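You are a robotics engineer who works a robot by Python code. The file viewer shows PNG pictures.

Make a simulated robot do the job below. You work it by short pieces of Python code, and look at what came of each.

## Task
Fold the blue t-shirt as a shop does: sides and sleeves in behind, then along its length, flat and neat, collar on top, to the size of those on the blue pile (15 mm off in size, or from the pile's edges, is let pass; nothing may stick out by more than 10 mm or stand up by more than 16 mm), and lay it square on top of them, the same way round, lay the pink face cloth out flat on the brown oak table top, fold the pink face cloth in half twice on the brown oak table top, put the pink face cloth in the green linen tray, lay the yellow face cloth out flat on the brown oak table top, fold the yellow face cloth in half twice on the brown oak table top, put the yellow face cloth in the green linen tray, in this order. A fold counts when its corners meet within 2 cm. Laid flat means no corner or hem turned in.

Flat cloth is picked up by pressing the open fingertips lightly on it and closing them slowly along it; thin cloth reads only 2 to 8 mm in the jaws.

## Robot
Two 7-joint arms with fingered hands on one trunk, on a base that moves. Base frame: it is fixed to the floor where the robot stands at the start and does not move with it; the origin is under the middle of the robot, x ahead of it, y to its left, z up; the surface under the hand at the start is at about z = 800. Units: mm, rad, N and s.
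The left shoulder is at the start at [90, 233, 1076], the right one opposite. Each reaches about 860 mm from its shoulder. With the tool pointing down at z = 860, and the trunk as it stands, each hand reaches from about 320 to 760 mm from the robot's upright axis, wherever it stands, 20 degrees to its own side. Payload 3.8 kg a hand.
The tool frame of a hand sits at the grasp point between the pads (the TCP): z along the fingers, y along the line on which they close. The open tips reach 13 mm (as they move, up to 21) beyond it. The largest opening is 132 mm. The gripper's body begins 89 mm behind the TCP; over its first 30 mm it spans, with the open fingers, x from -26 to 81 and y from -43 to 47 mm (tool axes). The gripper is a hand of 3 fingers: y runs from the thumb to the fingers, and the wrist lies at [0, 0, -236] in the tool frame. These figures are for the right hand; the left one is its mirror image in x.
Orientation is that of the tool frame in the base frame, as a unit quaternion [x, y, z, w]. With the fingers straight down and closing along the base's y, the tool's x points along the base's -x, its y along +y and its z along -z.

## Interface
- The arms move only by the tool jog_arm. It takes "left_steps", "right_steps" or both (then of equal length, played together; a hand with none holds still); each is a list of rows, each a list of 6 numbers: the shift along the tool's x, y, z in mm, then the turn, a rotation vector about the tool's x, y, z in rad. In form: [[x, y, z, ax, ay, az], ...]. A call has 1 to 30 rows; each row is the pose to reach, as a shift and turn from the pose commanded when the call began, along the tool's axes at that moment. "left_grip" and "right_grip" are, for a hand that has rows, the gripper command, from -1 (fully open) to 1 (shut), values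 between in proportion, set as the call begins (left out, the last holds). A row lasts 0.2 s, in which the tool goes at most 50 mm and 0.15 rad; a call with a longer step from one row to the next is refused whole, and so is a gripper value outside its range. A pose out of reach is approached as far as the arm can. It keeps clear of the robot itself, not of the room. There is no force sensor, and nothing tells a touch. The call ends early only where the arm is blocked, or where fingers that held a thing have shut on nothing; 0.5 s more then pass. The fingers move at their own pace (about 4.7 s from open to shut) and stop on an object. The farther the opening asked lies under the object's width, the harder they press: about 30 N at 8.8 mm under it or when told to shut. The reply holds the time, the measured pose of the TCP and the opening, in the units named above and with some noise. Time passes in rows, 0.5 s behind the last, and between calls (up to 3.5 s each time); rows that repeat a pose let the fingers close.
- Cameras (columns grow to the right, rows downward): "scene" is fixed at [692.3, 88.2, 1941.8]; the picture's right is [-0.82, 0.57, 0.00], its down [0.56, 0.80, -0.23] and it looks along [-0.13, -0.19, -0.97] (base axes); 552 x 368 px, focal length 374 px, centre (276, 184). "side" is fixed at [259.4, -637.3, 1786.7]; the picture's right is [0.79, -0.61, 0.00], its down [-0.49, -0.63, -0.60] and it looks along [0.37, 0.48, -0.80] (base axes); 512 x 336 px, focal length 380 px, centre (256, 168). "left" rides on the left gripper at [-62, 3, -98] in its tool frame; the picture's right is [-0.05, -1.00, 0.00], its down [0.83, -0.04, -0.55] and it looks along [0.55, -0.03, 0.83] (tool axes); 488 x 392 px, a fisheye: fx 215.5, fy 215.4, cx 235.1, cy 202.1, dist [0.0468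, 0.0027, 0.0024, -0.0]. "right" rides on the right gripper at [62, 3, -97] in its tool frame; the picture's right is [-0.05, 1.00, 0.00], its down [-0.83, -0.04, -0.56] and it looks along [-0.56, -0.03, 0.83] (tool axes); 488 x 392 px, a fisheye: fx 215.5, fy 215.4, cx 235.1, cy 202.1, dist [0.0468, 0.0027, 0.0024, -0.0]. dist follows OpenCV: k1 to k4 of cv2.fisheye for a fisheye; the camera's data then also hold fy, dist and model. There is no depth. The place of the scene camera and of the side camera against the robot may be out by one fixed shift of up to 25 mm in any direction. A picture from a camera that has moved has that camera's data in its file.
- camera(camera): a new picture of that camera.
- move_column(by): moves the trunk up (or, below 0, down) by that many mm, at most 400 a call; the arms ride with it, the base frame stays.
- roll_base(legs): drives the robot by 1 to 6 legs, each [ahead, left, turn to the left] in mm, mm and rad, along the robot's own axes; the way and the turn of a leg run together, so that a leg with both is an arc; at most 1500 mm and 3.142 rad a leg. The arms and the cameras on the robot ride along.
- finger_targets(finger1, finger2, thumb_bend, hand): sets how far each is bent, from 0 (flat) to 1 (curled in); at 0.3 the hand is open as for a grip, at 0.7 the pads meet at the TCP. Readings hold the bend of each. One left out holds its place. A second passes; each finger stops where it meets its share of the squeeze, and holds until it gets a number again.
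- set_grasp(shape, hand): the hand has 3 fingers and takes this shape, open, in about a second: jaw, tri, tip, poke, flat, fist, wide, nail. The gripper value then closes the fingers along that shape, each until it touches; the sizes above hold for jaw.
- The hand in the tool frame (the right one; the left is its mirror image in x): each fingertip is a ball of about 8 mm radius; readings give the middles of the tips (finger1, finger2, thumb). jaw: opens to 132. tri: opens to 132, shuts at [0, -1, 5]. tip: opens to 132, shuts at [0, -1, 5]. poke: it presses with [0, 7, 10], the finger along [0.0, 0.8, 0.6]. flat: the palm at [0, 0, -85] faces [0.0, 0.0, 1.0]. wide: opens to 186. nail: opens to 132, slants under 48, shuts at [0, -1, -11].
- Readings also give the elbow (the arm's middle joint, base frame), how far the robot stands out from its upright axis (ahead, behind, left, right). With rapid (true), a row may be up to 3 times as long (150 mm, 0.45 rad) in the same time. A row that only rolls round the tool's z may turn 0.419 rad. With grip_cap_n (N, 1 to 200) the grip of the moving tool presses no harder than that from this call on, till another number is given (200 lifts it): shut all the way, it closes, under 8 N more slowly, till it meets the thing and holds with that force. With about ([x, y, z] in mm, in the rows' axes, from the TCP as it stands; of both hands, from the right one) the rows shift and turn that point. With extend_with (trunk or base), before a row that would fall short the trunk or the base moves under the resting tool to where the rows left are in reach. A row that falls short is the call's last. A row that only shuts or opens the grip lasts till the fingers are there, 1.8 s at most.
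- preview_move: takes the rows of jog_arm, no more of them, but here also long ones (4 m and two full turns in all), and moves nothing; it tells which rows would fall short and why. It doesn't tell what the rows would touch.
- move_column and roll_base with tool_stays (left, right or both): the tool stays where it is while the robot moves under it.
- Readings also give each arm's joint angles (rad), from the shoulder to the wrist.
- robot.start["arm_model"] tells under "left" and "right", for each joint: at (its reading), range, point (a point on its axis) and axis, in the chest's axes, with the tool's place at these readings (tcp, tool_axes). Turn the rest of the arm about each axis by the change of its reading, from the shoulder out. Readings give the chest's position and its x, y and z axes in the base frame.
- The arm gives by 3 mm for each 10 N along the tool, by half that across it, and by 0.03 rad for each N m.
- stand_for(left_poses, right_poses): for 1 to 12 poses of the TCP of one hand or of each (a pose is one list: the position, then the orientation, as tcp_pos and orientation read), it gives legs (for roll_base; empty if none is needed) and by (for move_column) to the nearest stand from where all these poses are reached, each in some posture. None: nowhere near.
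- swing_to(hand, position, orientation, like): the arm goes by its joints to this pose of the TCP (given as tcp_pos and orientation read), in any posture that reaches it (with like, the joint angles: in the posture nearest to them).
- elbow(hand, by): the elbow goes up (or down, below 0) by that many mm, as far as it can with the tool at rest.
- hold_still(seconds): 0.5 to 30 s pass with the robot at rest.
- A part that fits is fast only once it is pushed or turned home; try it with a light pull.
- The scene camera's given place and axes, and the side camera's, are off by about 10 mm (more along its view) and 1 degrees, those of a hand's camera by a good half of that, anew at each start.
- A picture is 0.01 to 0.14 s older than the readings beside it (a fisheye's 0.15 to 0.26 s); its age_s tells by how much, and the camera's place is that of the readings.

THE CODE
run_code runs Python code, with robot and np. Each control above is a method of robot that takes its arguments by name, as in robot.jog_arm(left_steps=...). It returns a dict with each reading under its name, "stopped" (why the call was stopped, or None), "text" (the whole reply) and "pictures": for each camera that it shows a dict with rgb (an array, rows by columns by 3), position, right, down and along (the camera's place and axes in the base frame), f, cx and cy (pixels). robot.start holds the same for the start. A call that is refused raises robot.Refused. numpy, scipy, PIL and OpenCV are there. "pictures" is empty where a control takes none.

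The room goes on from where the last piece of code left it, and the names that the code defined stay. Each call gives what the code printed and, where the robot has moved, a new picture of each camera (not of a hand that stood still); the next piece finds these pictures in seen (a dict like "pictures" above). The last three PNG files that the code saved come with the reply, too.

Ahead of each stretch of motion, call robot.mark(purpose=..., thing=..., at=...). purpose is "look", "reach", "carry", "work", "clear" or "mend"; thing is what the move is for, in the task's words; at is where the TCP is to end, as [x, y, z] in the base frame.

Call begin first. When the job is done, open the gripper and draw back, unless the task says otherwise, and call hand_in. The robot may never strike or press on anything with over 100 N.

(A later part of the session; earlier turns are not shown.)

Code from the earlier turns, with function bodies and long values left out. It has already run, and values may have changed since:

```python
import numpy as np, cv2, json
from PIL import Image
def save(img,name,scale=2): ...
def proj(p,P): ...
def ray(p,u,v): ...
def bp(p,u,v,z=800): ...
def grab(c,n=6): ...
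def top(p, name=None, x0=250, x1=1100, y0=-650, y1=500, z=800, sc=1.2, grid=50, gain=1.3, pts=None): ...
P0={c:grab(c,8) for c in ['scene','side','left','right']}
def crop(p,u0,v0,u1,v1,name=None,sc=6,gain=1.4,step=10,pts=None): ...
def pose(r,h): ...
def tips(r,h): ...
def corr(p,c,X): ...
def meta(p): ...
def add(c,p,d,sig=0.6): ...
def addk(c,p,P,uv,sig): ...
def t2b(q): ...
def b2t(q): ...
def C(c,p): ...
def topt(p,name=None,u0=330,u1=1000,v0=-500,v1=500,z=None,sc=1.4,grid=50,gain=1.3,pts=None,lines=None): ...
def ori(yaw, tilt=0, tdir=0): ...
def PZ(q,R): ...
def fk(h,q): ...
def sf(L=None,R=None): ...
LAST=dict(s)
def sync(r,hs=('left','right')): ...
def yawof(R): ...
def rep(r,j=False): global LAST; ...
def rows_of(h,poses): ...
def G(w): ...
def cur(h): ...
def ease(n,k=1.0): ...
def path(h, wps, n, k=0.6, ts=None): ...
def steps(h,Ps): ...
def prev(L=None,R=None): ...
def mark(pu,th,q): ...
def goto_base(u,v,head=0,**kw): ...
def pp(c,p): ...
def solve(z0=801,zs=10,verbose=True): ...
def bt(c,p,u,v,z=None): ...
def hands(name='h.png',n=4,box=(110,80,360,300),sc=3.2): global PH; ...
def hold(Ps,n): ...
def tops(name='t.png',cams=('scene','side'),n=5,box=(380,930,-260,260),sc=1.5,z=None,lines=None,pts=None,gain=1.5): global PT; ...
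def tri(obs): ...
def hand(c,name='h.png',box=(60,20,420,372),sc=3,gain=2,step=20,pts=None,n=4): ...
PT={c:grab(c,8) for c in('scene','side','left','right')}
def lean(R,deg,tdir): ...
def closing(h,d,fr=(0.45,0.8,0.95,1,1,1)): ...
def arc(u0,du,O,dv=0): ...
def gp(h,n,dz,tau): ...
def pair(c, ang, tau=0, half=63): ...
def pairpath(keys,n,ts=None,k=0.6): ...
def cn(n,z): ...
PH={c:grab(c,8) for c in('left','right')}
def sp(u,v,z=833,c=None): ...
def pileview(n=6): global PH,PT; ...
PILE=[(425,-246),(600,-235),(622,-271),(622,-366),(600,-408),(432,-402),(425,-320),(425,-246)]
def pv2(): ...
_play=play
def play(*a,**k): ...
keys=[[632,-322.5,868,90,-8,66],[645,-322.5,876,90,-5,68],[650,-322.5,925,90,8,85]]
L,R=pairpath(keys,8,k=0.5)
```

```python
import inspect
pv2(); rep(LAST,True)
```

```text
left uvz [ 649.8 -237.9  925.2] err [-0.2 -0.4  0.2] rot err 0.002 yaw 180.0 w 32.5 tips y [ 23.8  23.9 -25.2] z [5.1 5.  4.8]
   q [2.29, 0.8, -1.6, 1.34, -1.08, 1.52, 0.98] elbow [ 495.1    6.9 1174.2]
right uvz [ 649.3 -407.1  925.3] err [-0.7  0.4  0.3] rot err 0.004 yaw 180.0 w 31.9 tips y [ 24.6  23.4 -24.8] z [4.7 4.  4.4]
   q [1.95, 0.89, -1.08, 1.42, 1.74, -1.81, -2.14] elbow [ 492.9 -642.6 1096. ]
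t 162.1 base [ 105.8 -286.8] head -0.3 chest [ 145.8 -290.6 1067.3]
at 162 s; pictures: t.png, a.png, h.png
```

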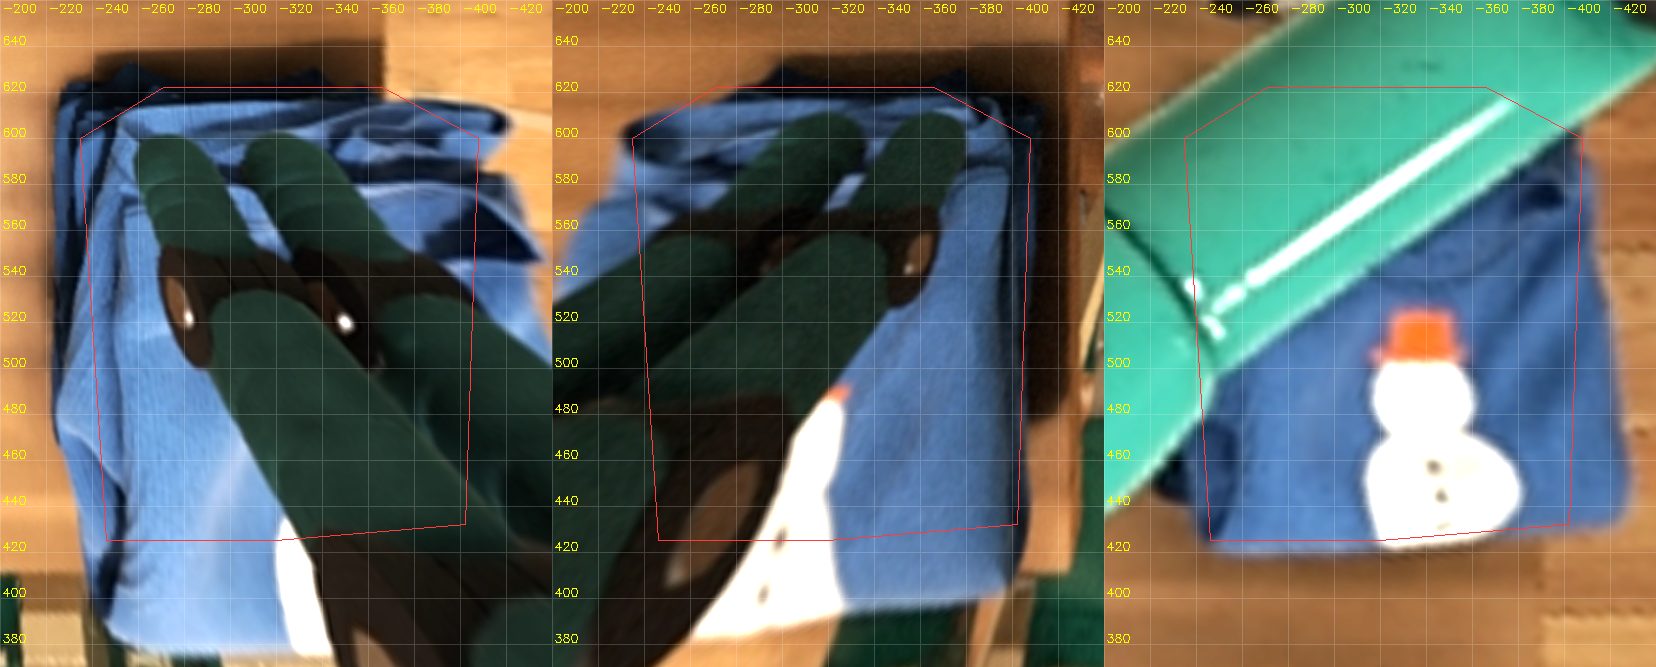

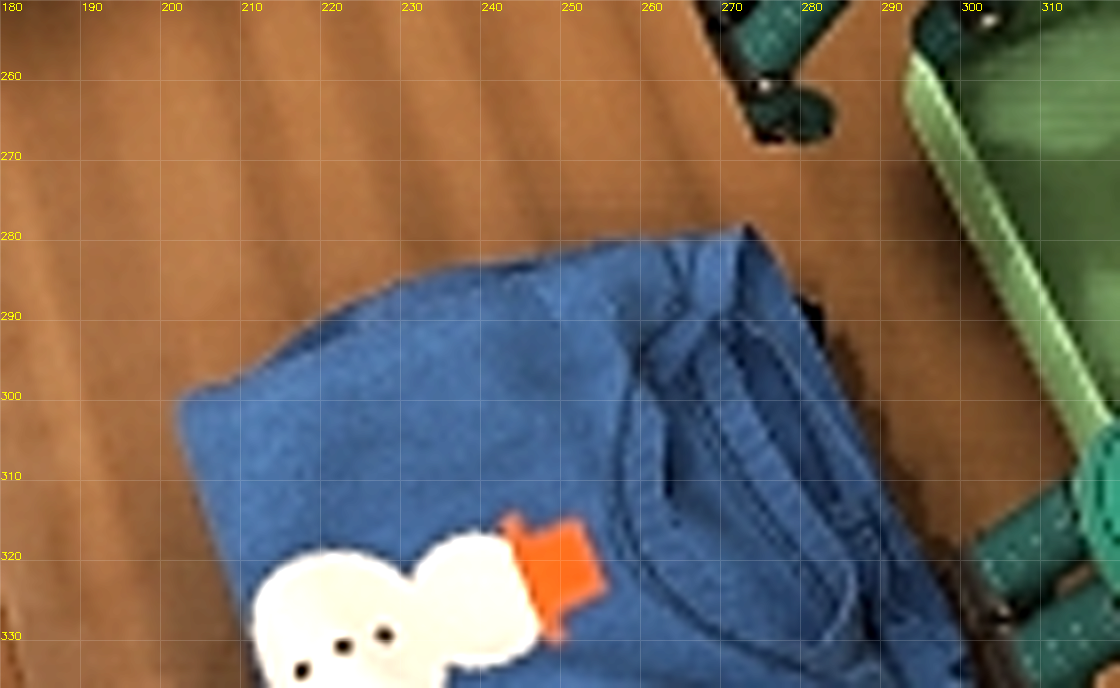

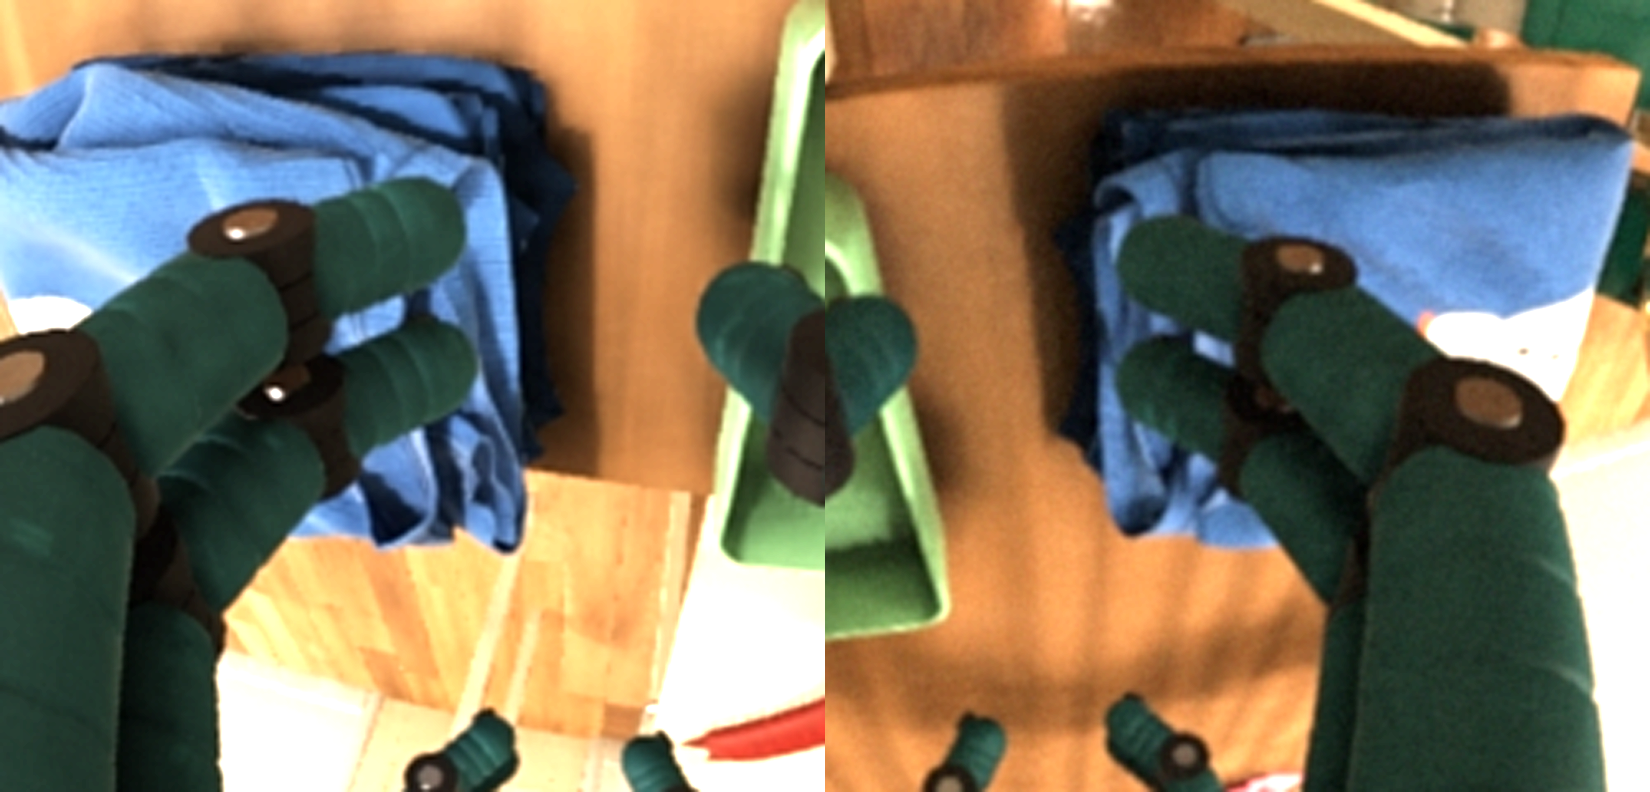

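```python
sd=grab('side',10); scn=grab('scene',10)
Image.fromarray(np.hstack([topt(C('side',sd),None,400,660,-440,-200,z=852,sc=3.4,grid=20,gain=2.4,lines=[PILE]),topt(C('scene',scn),None,400,660,-440,-200,z=852,sc=3.4,grid=20,gain=2.2,lines=[PILE])])).save('t.png')
print(PILE)
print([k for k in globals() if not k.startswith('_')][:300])
```

```text
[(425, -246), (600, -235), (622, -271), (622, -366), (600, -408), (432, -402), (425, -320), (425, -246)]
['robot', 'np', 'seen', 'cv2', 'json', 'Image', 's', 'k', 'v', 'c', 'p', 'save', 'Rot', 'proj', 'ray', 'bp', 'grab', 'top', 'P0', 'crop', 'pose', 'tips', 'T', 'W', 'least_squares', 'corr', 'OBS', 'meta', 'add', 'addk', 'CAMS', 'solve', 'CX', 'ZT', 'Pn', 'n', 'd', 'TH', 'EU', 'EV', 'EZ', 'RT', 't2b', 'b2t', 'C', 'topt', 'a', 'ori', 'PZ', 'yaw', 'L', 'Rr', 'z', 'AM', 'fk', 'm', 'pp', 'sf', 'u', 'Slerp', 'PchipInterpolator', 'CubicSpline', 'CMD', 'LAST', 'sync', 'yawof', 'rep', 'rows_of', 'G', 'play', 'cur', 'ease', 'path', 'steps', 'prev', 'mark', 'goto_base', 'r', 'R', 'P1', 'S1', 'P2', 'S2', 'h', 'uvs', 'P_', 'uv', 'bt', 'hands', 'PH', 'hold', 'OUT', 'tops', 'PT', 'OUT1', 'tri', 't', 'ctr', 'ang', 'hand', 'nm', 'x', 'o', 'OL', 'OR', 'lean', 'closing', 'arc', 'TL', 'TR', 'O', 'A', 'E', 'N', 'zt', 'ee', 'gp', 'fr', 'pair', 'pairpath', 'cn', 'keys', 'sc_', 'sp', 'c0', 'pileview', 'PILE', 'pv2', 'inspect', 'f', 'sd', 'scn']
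at 162 s; pictures: t.png
```

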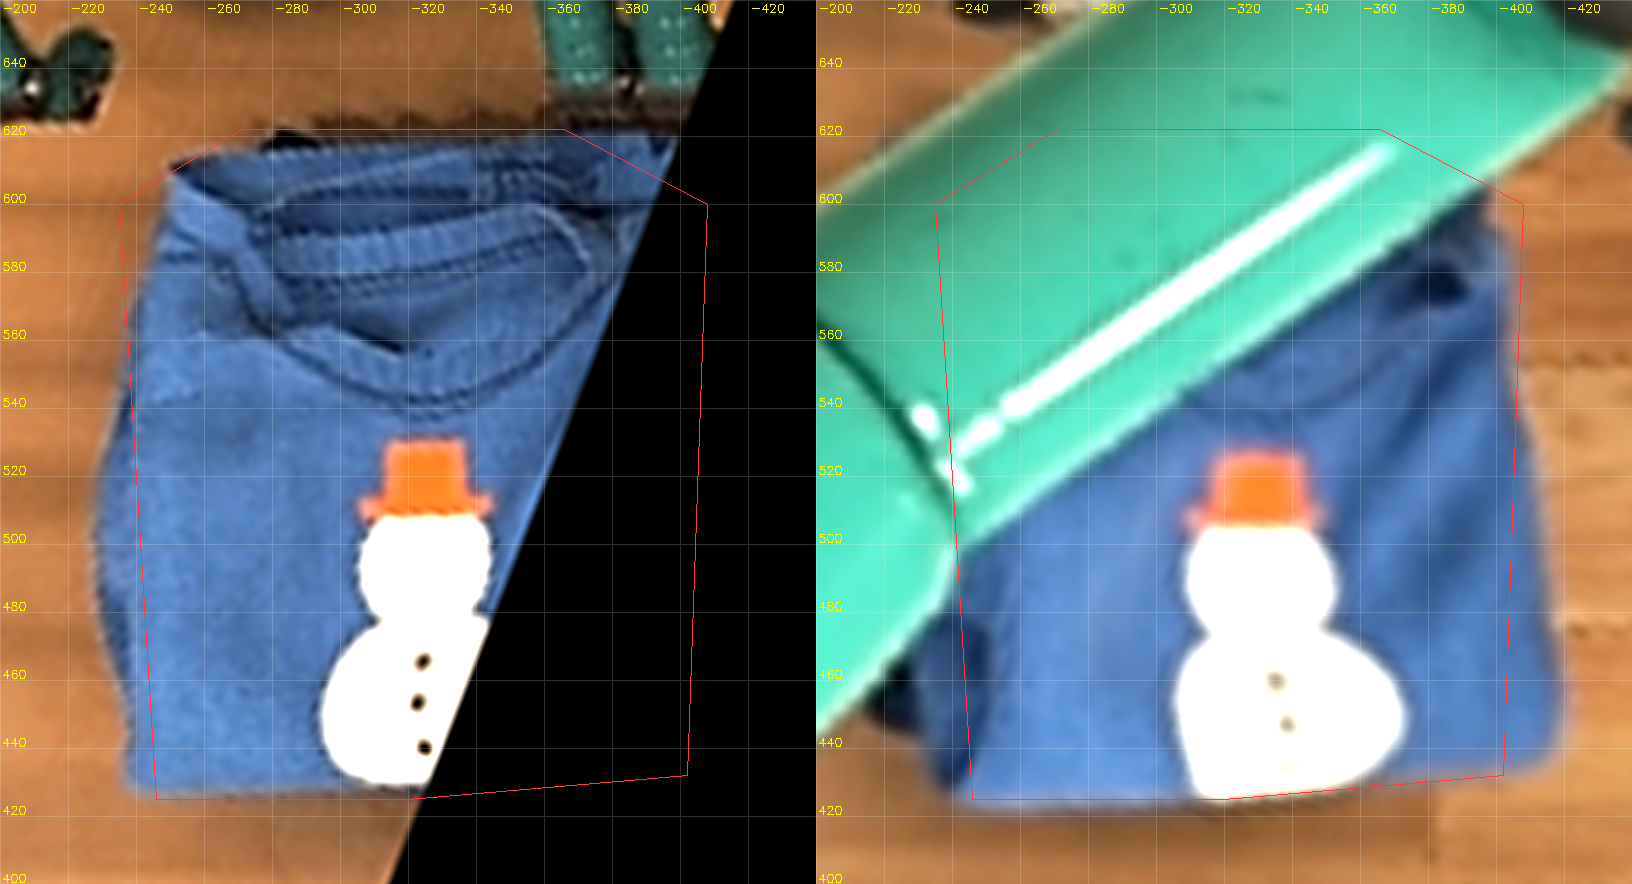

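```python
mark('reach','blue t-shirt shoulders',(582,-262,850))
Q=pair((584,-323,896),90,0,63)
L=path('left',[Q[0]],5); R=path('right',[Q[1]],5)
print(steps('left',L),steps('right',R))
r=play(L,R,wl=46,wr=46)
hands(box=(130,90,350,300),sc=3.7)
Image.fromarray(np.hstack([topt(C(c,PH[c]),None,500,660,-440,-200,z=850,sc=3.4,grid=20,gain=2.2,lines=[PILE]) for c in('left','right')])).save('t.png')
```

```text
(np.float64(23.581735910595054), 0.043599541426375205) (np.float64(23.490594423277464), 0.04359954142637522)
left uvz [ 583.8 -259.8  896. ] err [-0.2  0.2  0. ] rot err 0.002 yaw 180.0 w 46.0 tips y [ 30.7  31.3 -31.7] z [5.4 3.8 3.6]
right uvz [ 583.8 -385.9  896.1] err [-0.2  0.1  0.1] rot err 0.005 yaw -179.9 w 45.6 tips y [ 30.7  31.6 -30.7] z [4.7 5.8 3.8]
t 163.6 base [ 105.8 -286.8] head -0.3 chest [ 145.7 -290.5 1067.7]
at 164 s; pictures: scene, right, left, side, h.png, t.png
```

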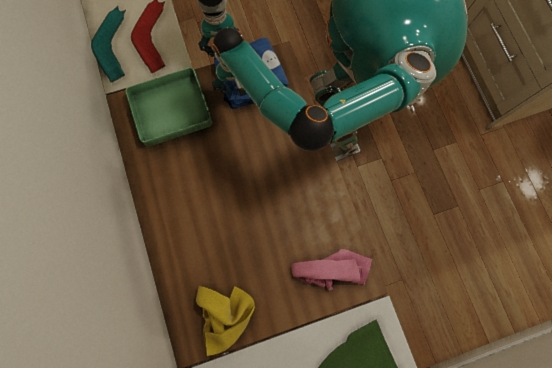

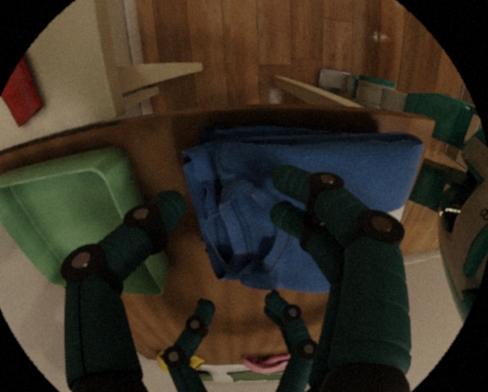

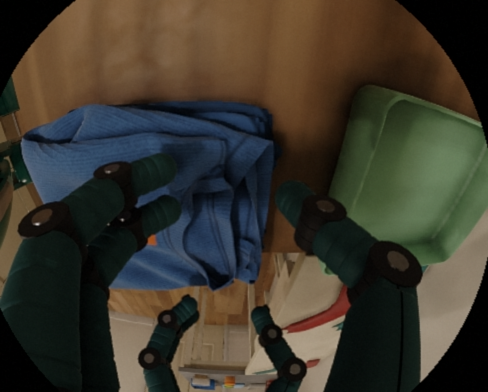

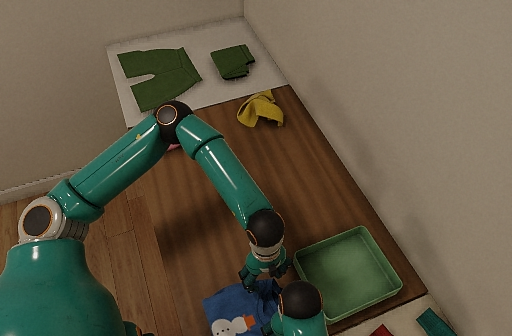

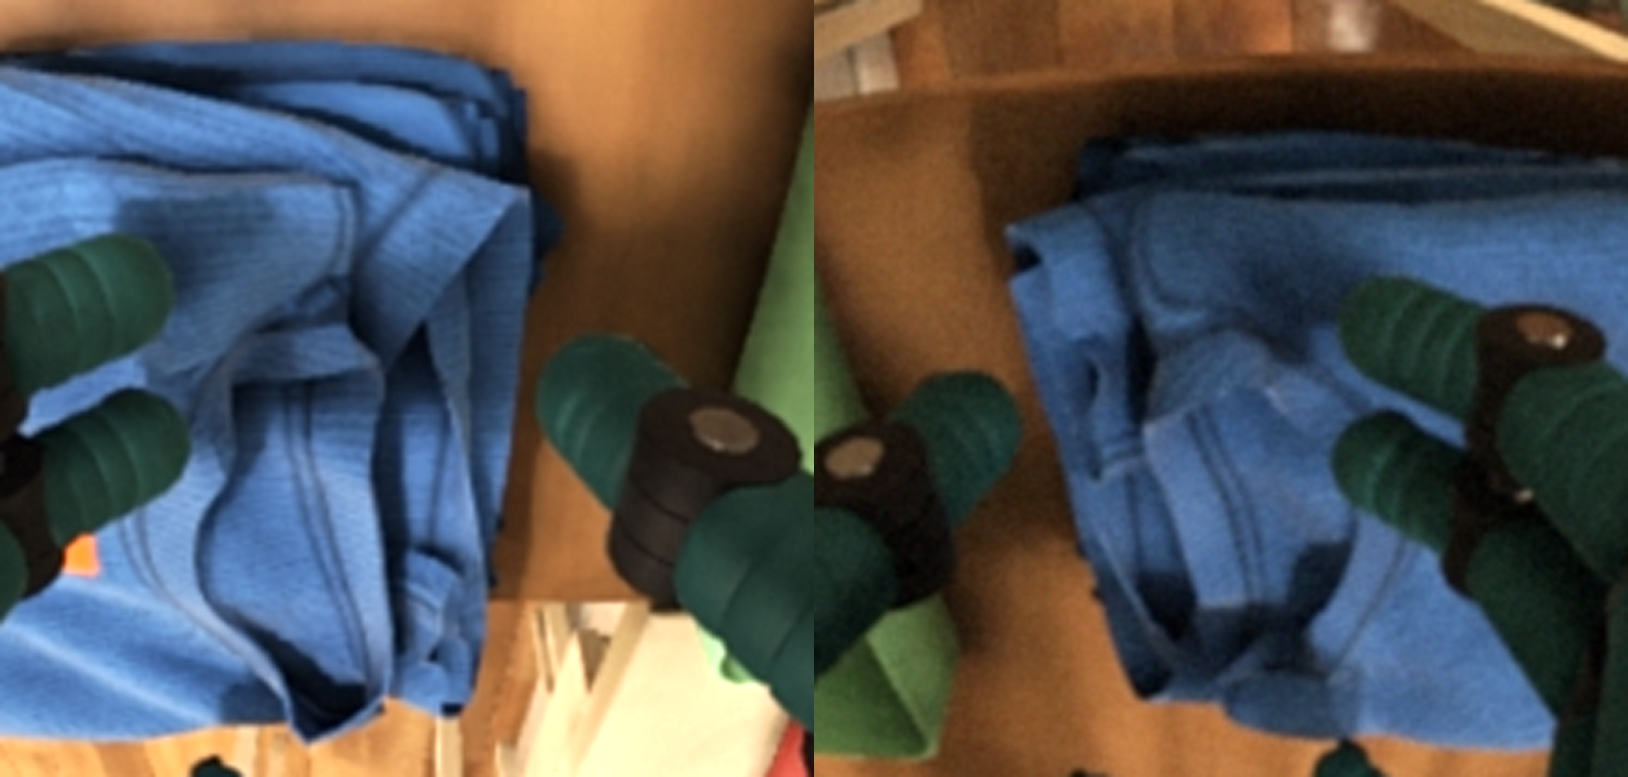

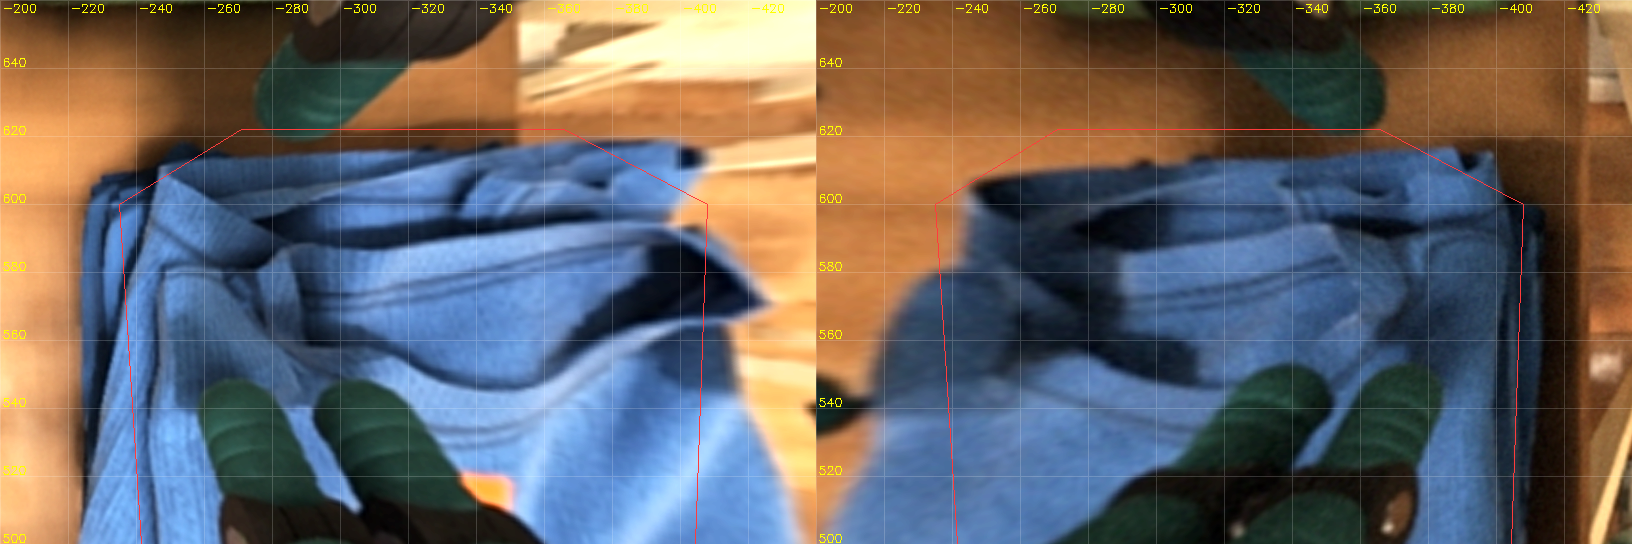

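```python
mark('reach','blue t-shirt shoulders',(572,-261,859))
RL,RR=cur('left')[1],cur('right')[1]
L=path('left',[((574,-261,880),RL),((572,-261,859),RL)],7); R=path('right',[((583,-387,880),RR),((582,-387,856.5),RR)],7)
r=play(L,R,wl=27,wr=27)
hands(box=(130,90,350,300),sc=3.7)
```

```text
left uvz [ 571.6 -260.7  861.2] err [-0.4  0.3  2.2] rot err 0.001 yaw 180.0 w 26.2 tips y [ 20.5  20.8 -23.5] z [4.4 5.  4.2]
right uvz [ 582.3 -386.5  858.3] err [0.3 0.5 1.8] rot err 0.003 yaw -179.9 w 26.2 tips y [ 21.6  20.7 -22.1] z [5.1 5.1 4.4]
t 165.3 base [ 105.8 -286.8] head -0.3 chest [ 145.2 -290.3 1068. ]
at 165 s; pictures: scene, right, left, side, h.png
```

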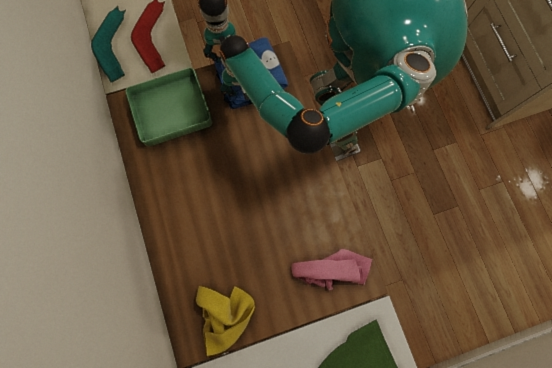

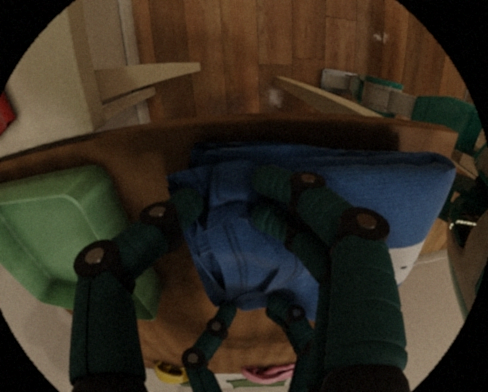

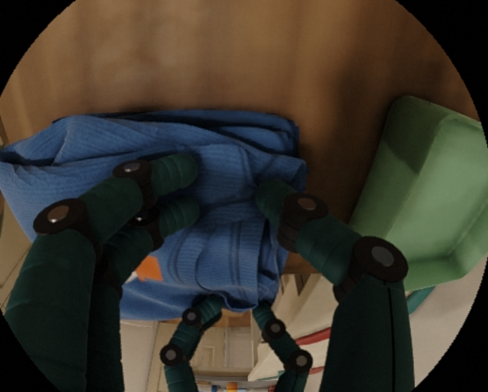

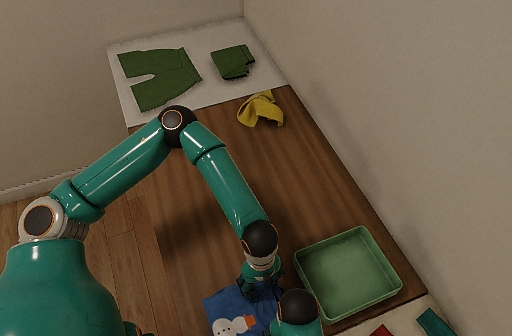

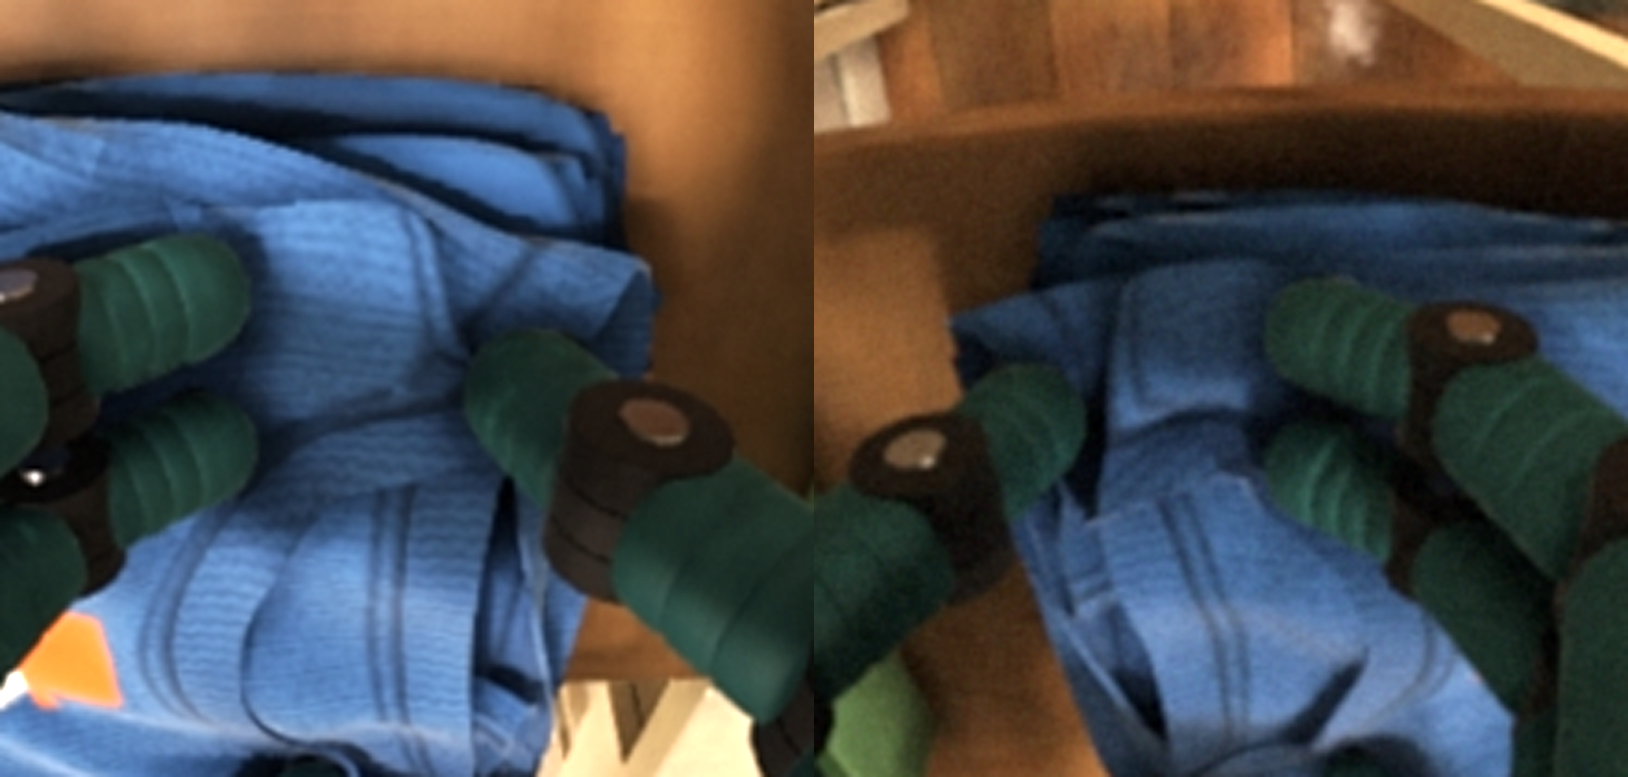

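```python
mark('work','blue t-shirt shoulders',(584,-261,863))
L=closing('left',(12,0,3.5)); R=closing('right',(12,0,3.5))
r=play(L,R,wl=0,wr=0,grip_cap_n=9)
hands(box=(130,90,350,300),sc=3.7)
```

```text
left uvz [ 583.5 -261.2  863.3] err [-0.5 -0.2  0.8] rot err 0.001 yaw 180.0 w 0.0 tips y [ 6.   6.8 -7.3] z [7.3 7.4 5.7]
right uvz [ 593.3 -386.8  860.9] err [-0.7  0.2  0.9] rot err 0.003 yaw -179.9 w 0.0 tips y [ 5.4  8.5 -6.9] z [7.3 6.8 5.8]
t 167.0 base [ 105.8 -286.8] head -0.3 chest [ 145.3 -290.4 1067.9]
at 168 s; pictures: scene, right, left, side, h.png
```

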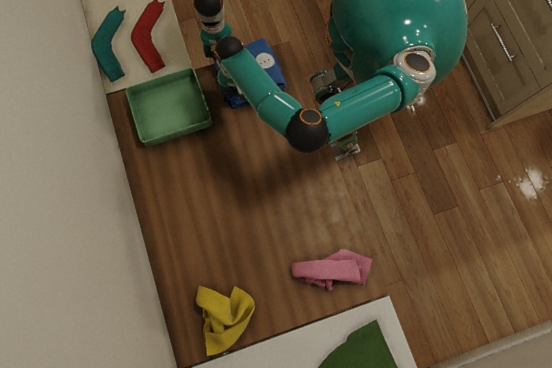

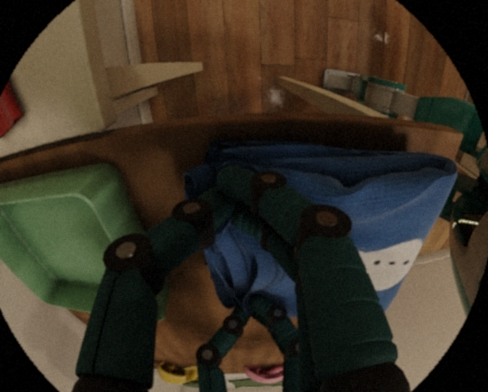

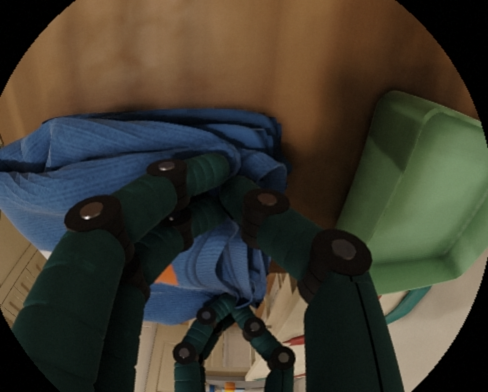

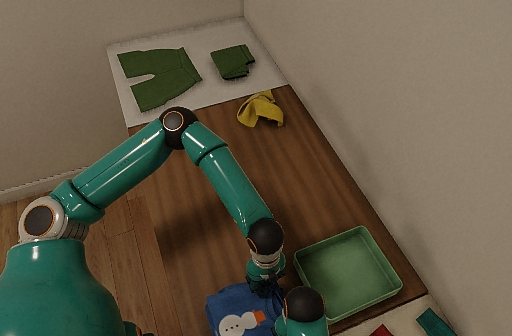

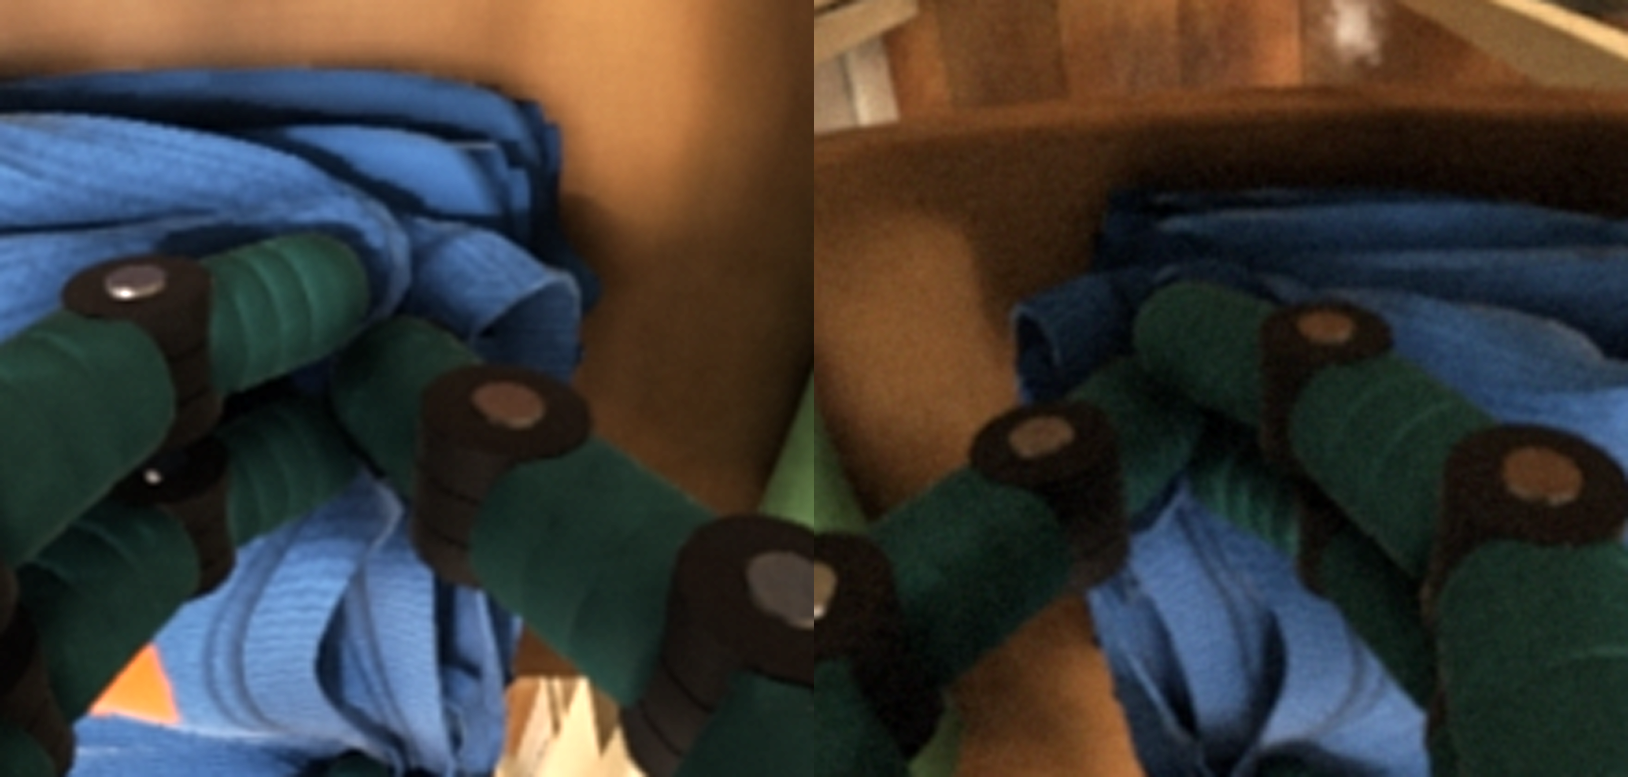

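```python
def pv3(z=852):
    global PH,PT
    PH={c:grab(c,6) for c in('left','right')}; PT={c:grab(c,6) for c in('scene','side')}
    Image.fromarray(np.hstack([crop(PH['left'],0,70,320,340,None,sc=2.6,gain=2.2,step=0),crop(PH['right'],168,70,488,340,None,sc=2.6,gain=2.6,step=0)])).save('h.png')
    Image.fromarray(np.hstack([topt(C(c,PT[c]),None,400,660,-440,-200,z=z,sc=3.4,grid=20,gain=2.3,lines=[PILE]) for c in('side','scene')])).save('t.png')
pv3()
```

```text
at 168 s; pictures: h.png, t.png
```

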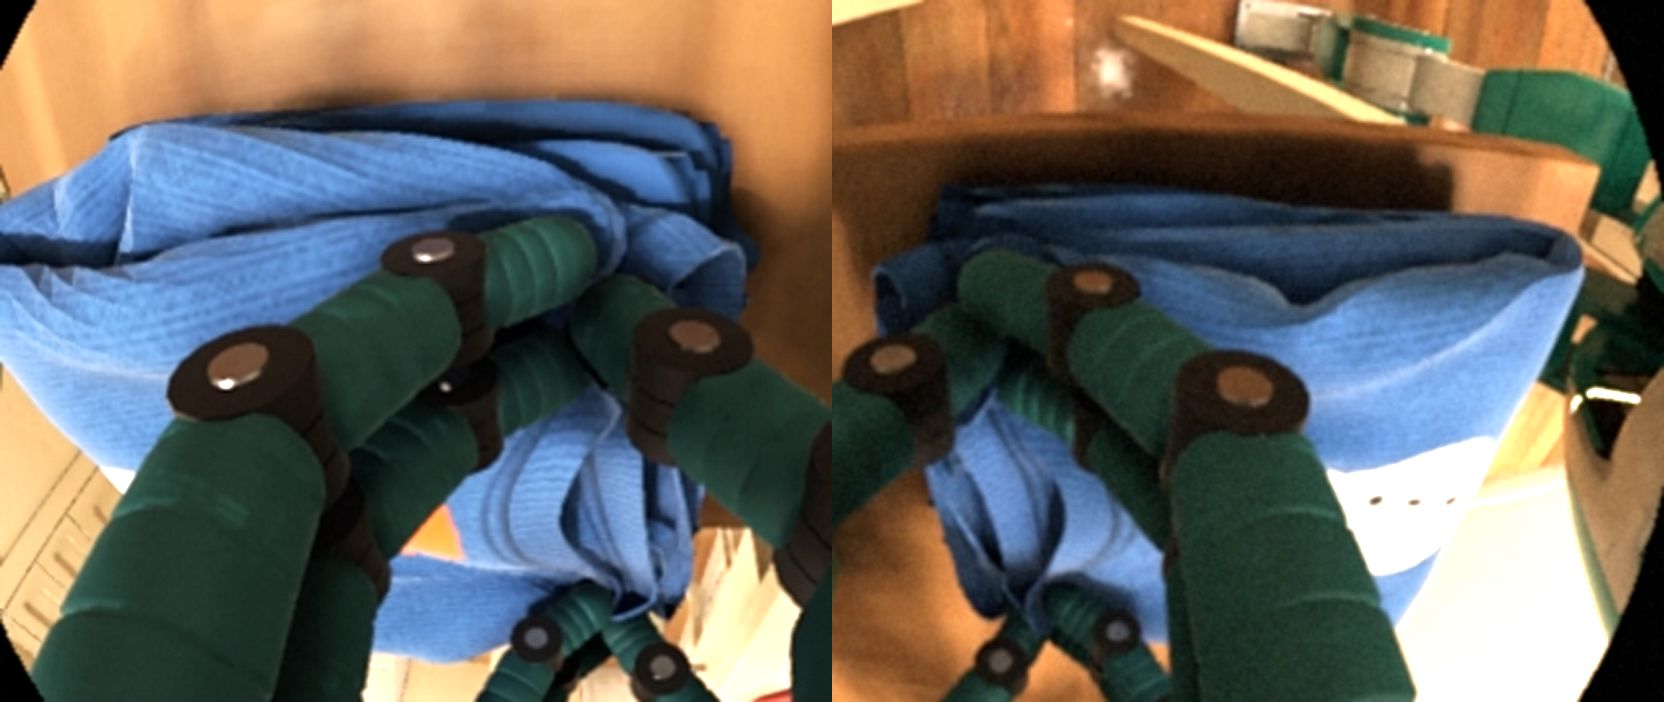

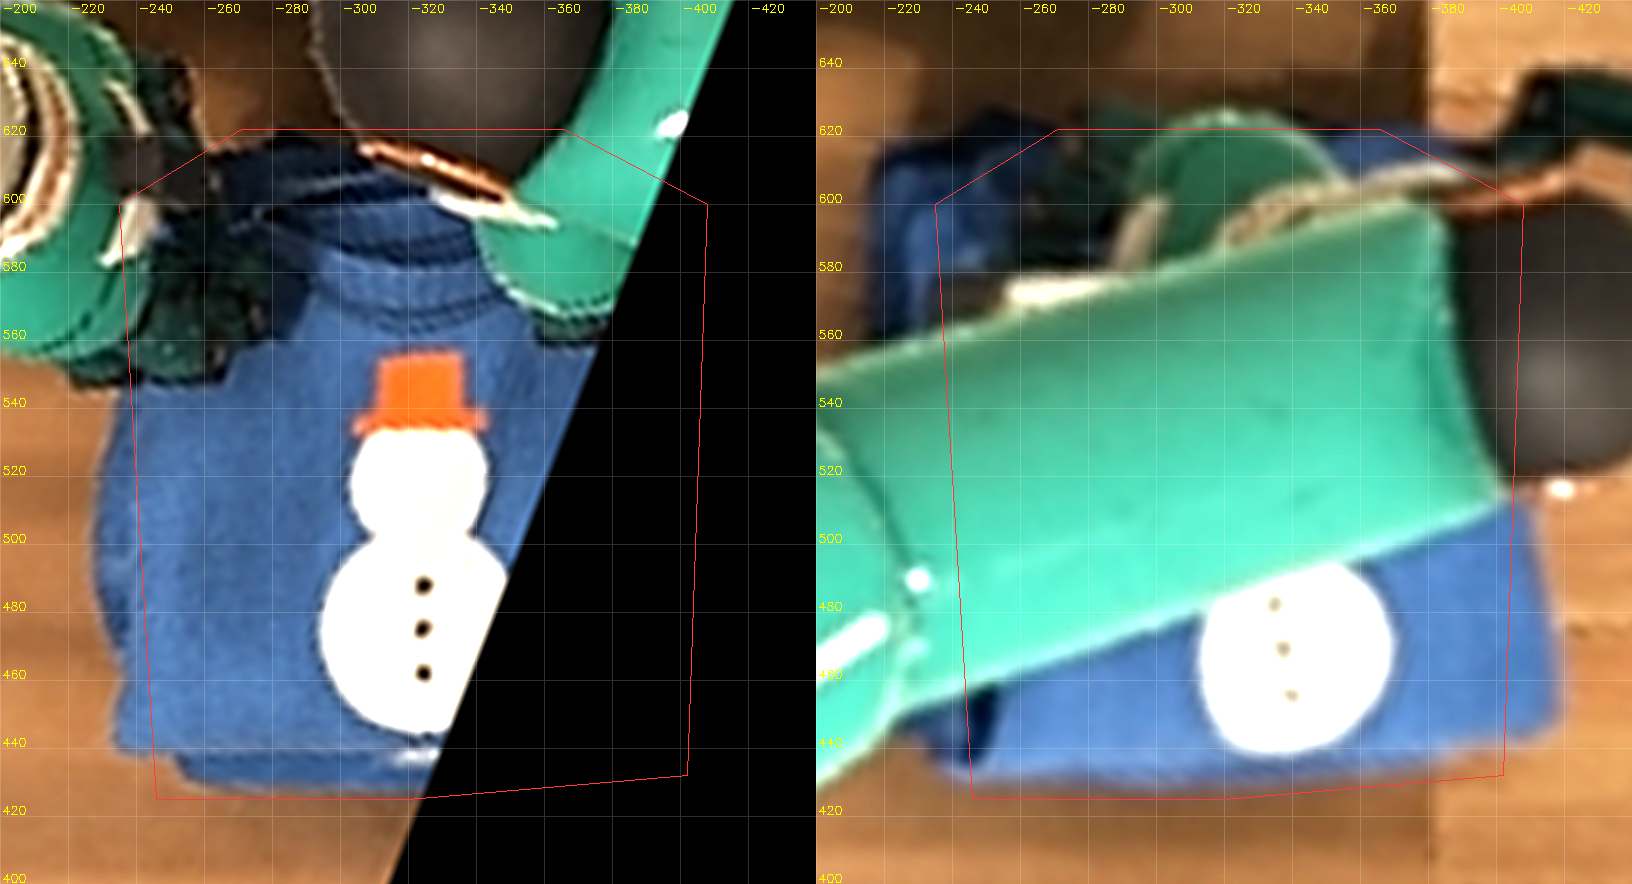

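```python
print(P0.keys())
Image.fromarray(np.hstack([topt(C(c,P0[c]),None,400,660,-440,-200,z=833,sc=3.4,grid=20,gain=2.0,lines=[PILE]) for c in('side','scene')])).save('t.png')
```

```text
dict_keys(['scene', 'side', 'left', 'right'])
at 168 s; pictures: t.png
```

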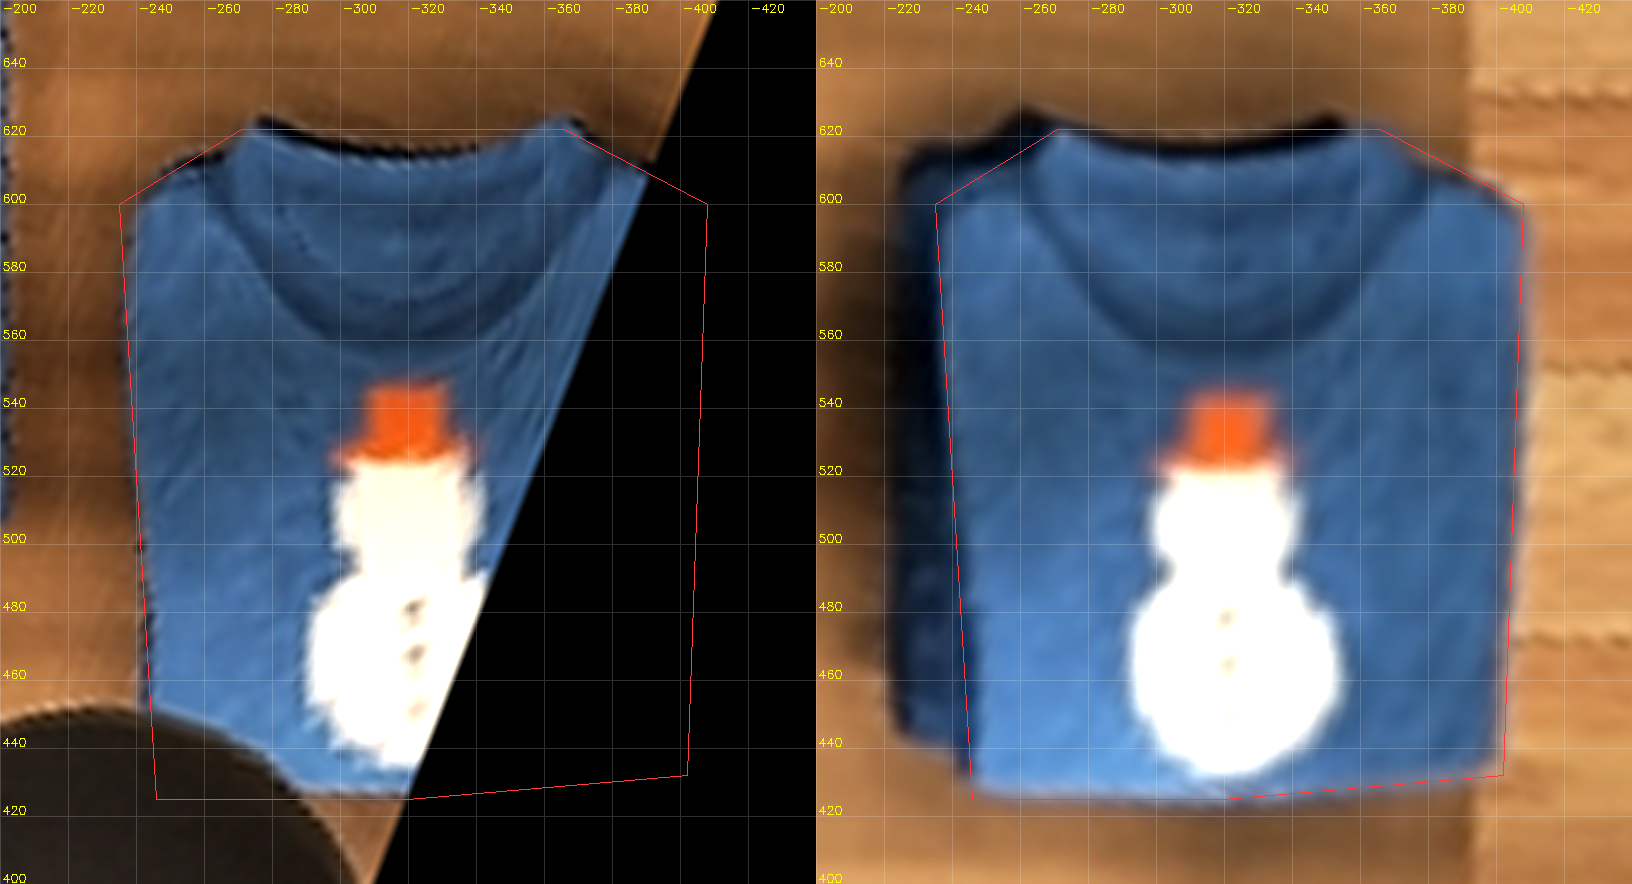

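```python
mark('work','blue t-shirt shoulders',(581,-256,873))
L=path('left',[((581,-256,874),None)],4); R=path('right',[((585,-392,872),None)],4)
r=play(L,R)
pv3()
```

```text
left uvz [ 580.6 -256.1  873.8] err [-0.4 -0.1 -0.2] rot err 0.003 yaw 180.0 w 0.0 tips y [ 7.3  5.5 -5.9] z [6.8 6.4 4.8]
right uvz [ 585.4 -392.2  871.9] err [ 0.4 -0.2 -0.1] rot err 0.003 yaw -179.9 w 0.0 tips y [-0.9  8.5 -4.2] z [4.3 6.8 5.1]
t 168.9 base [ 105.8 -286.8] head -0.3 chest [ 145.7 -290.4 1067.8]
at 169 s; pictures: scene, right, left, side, h.png, t.png
```

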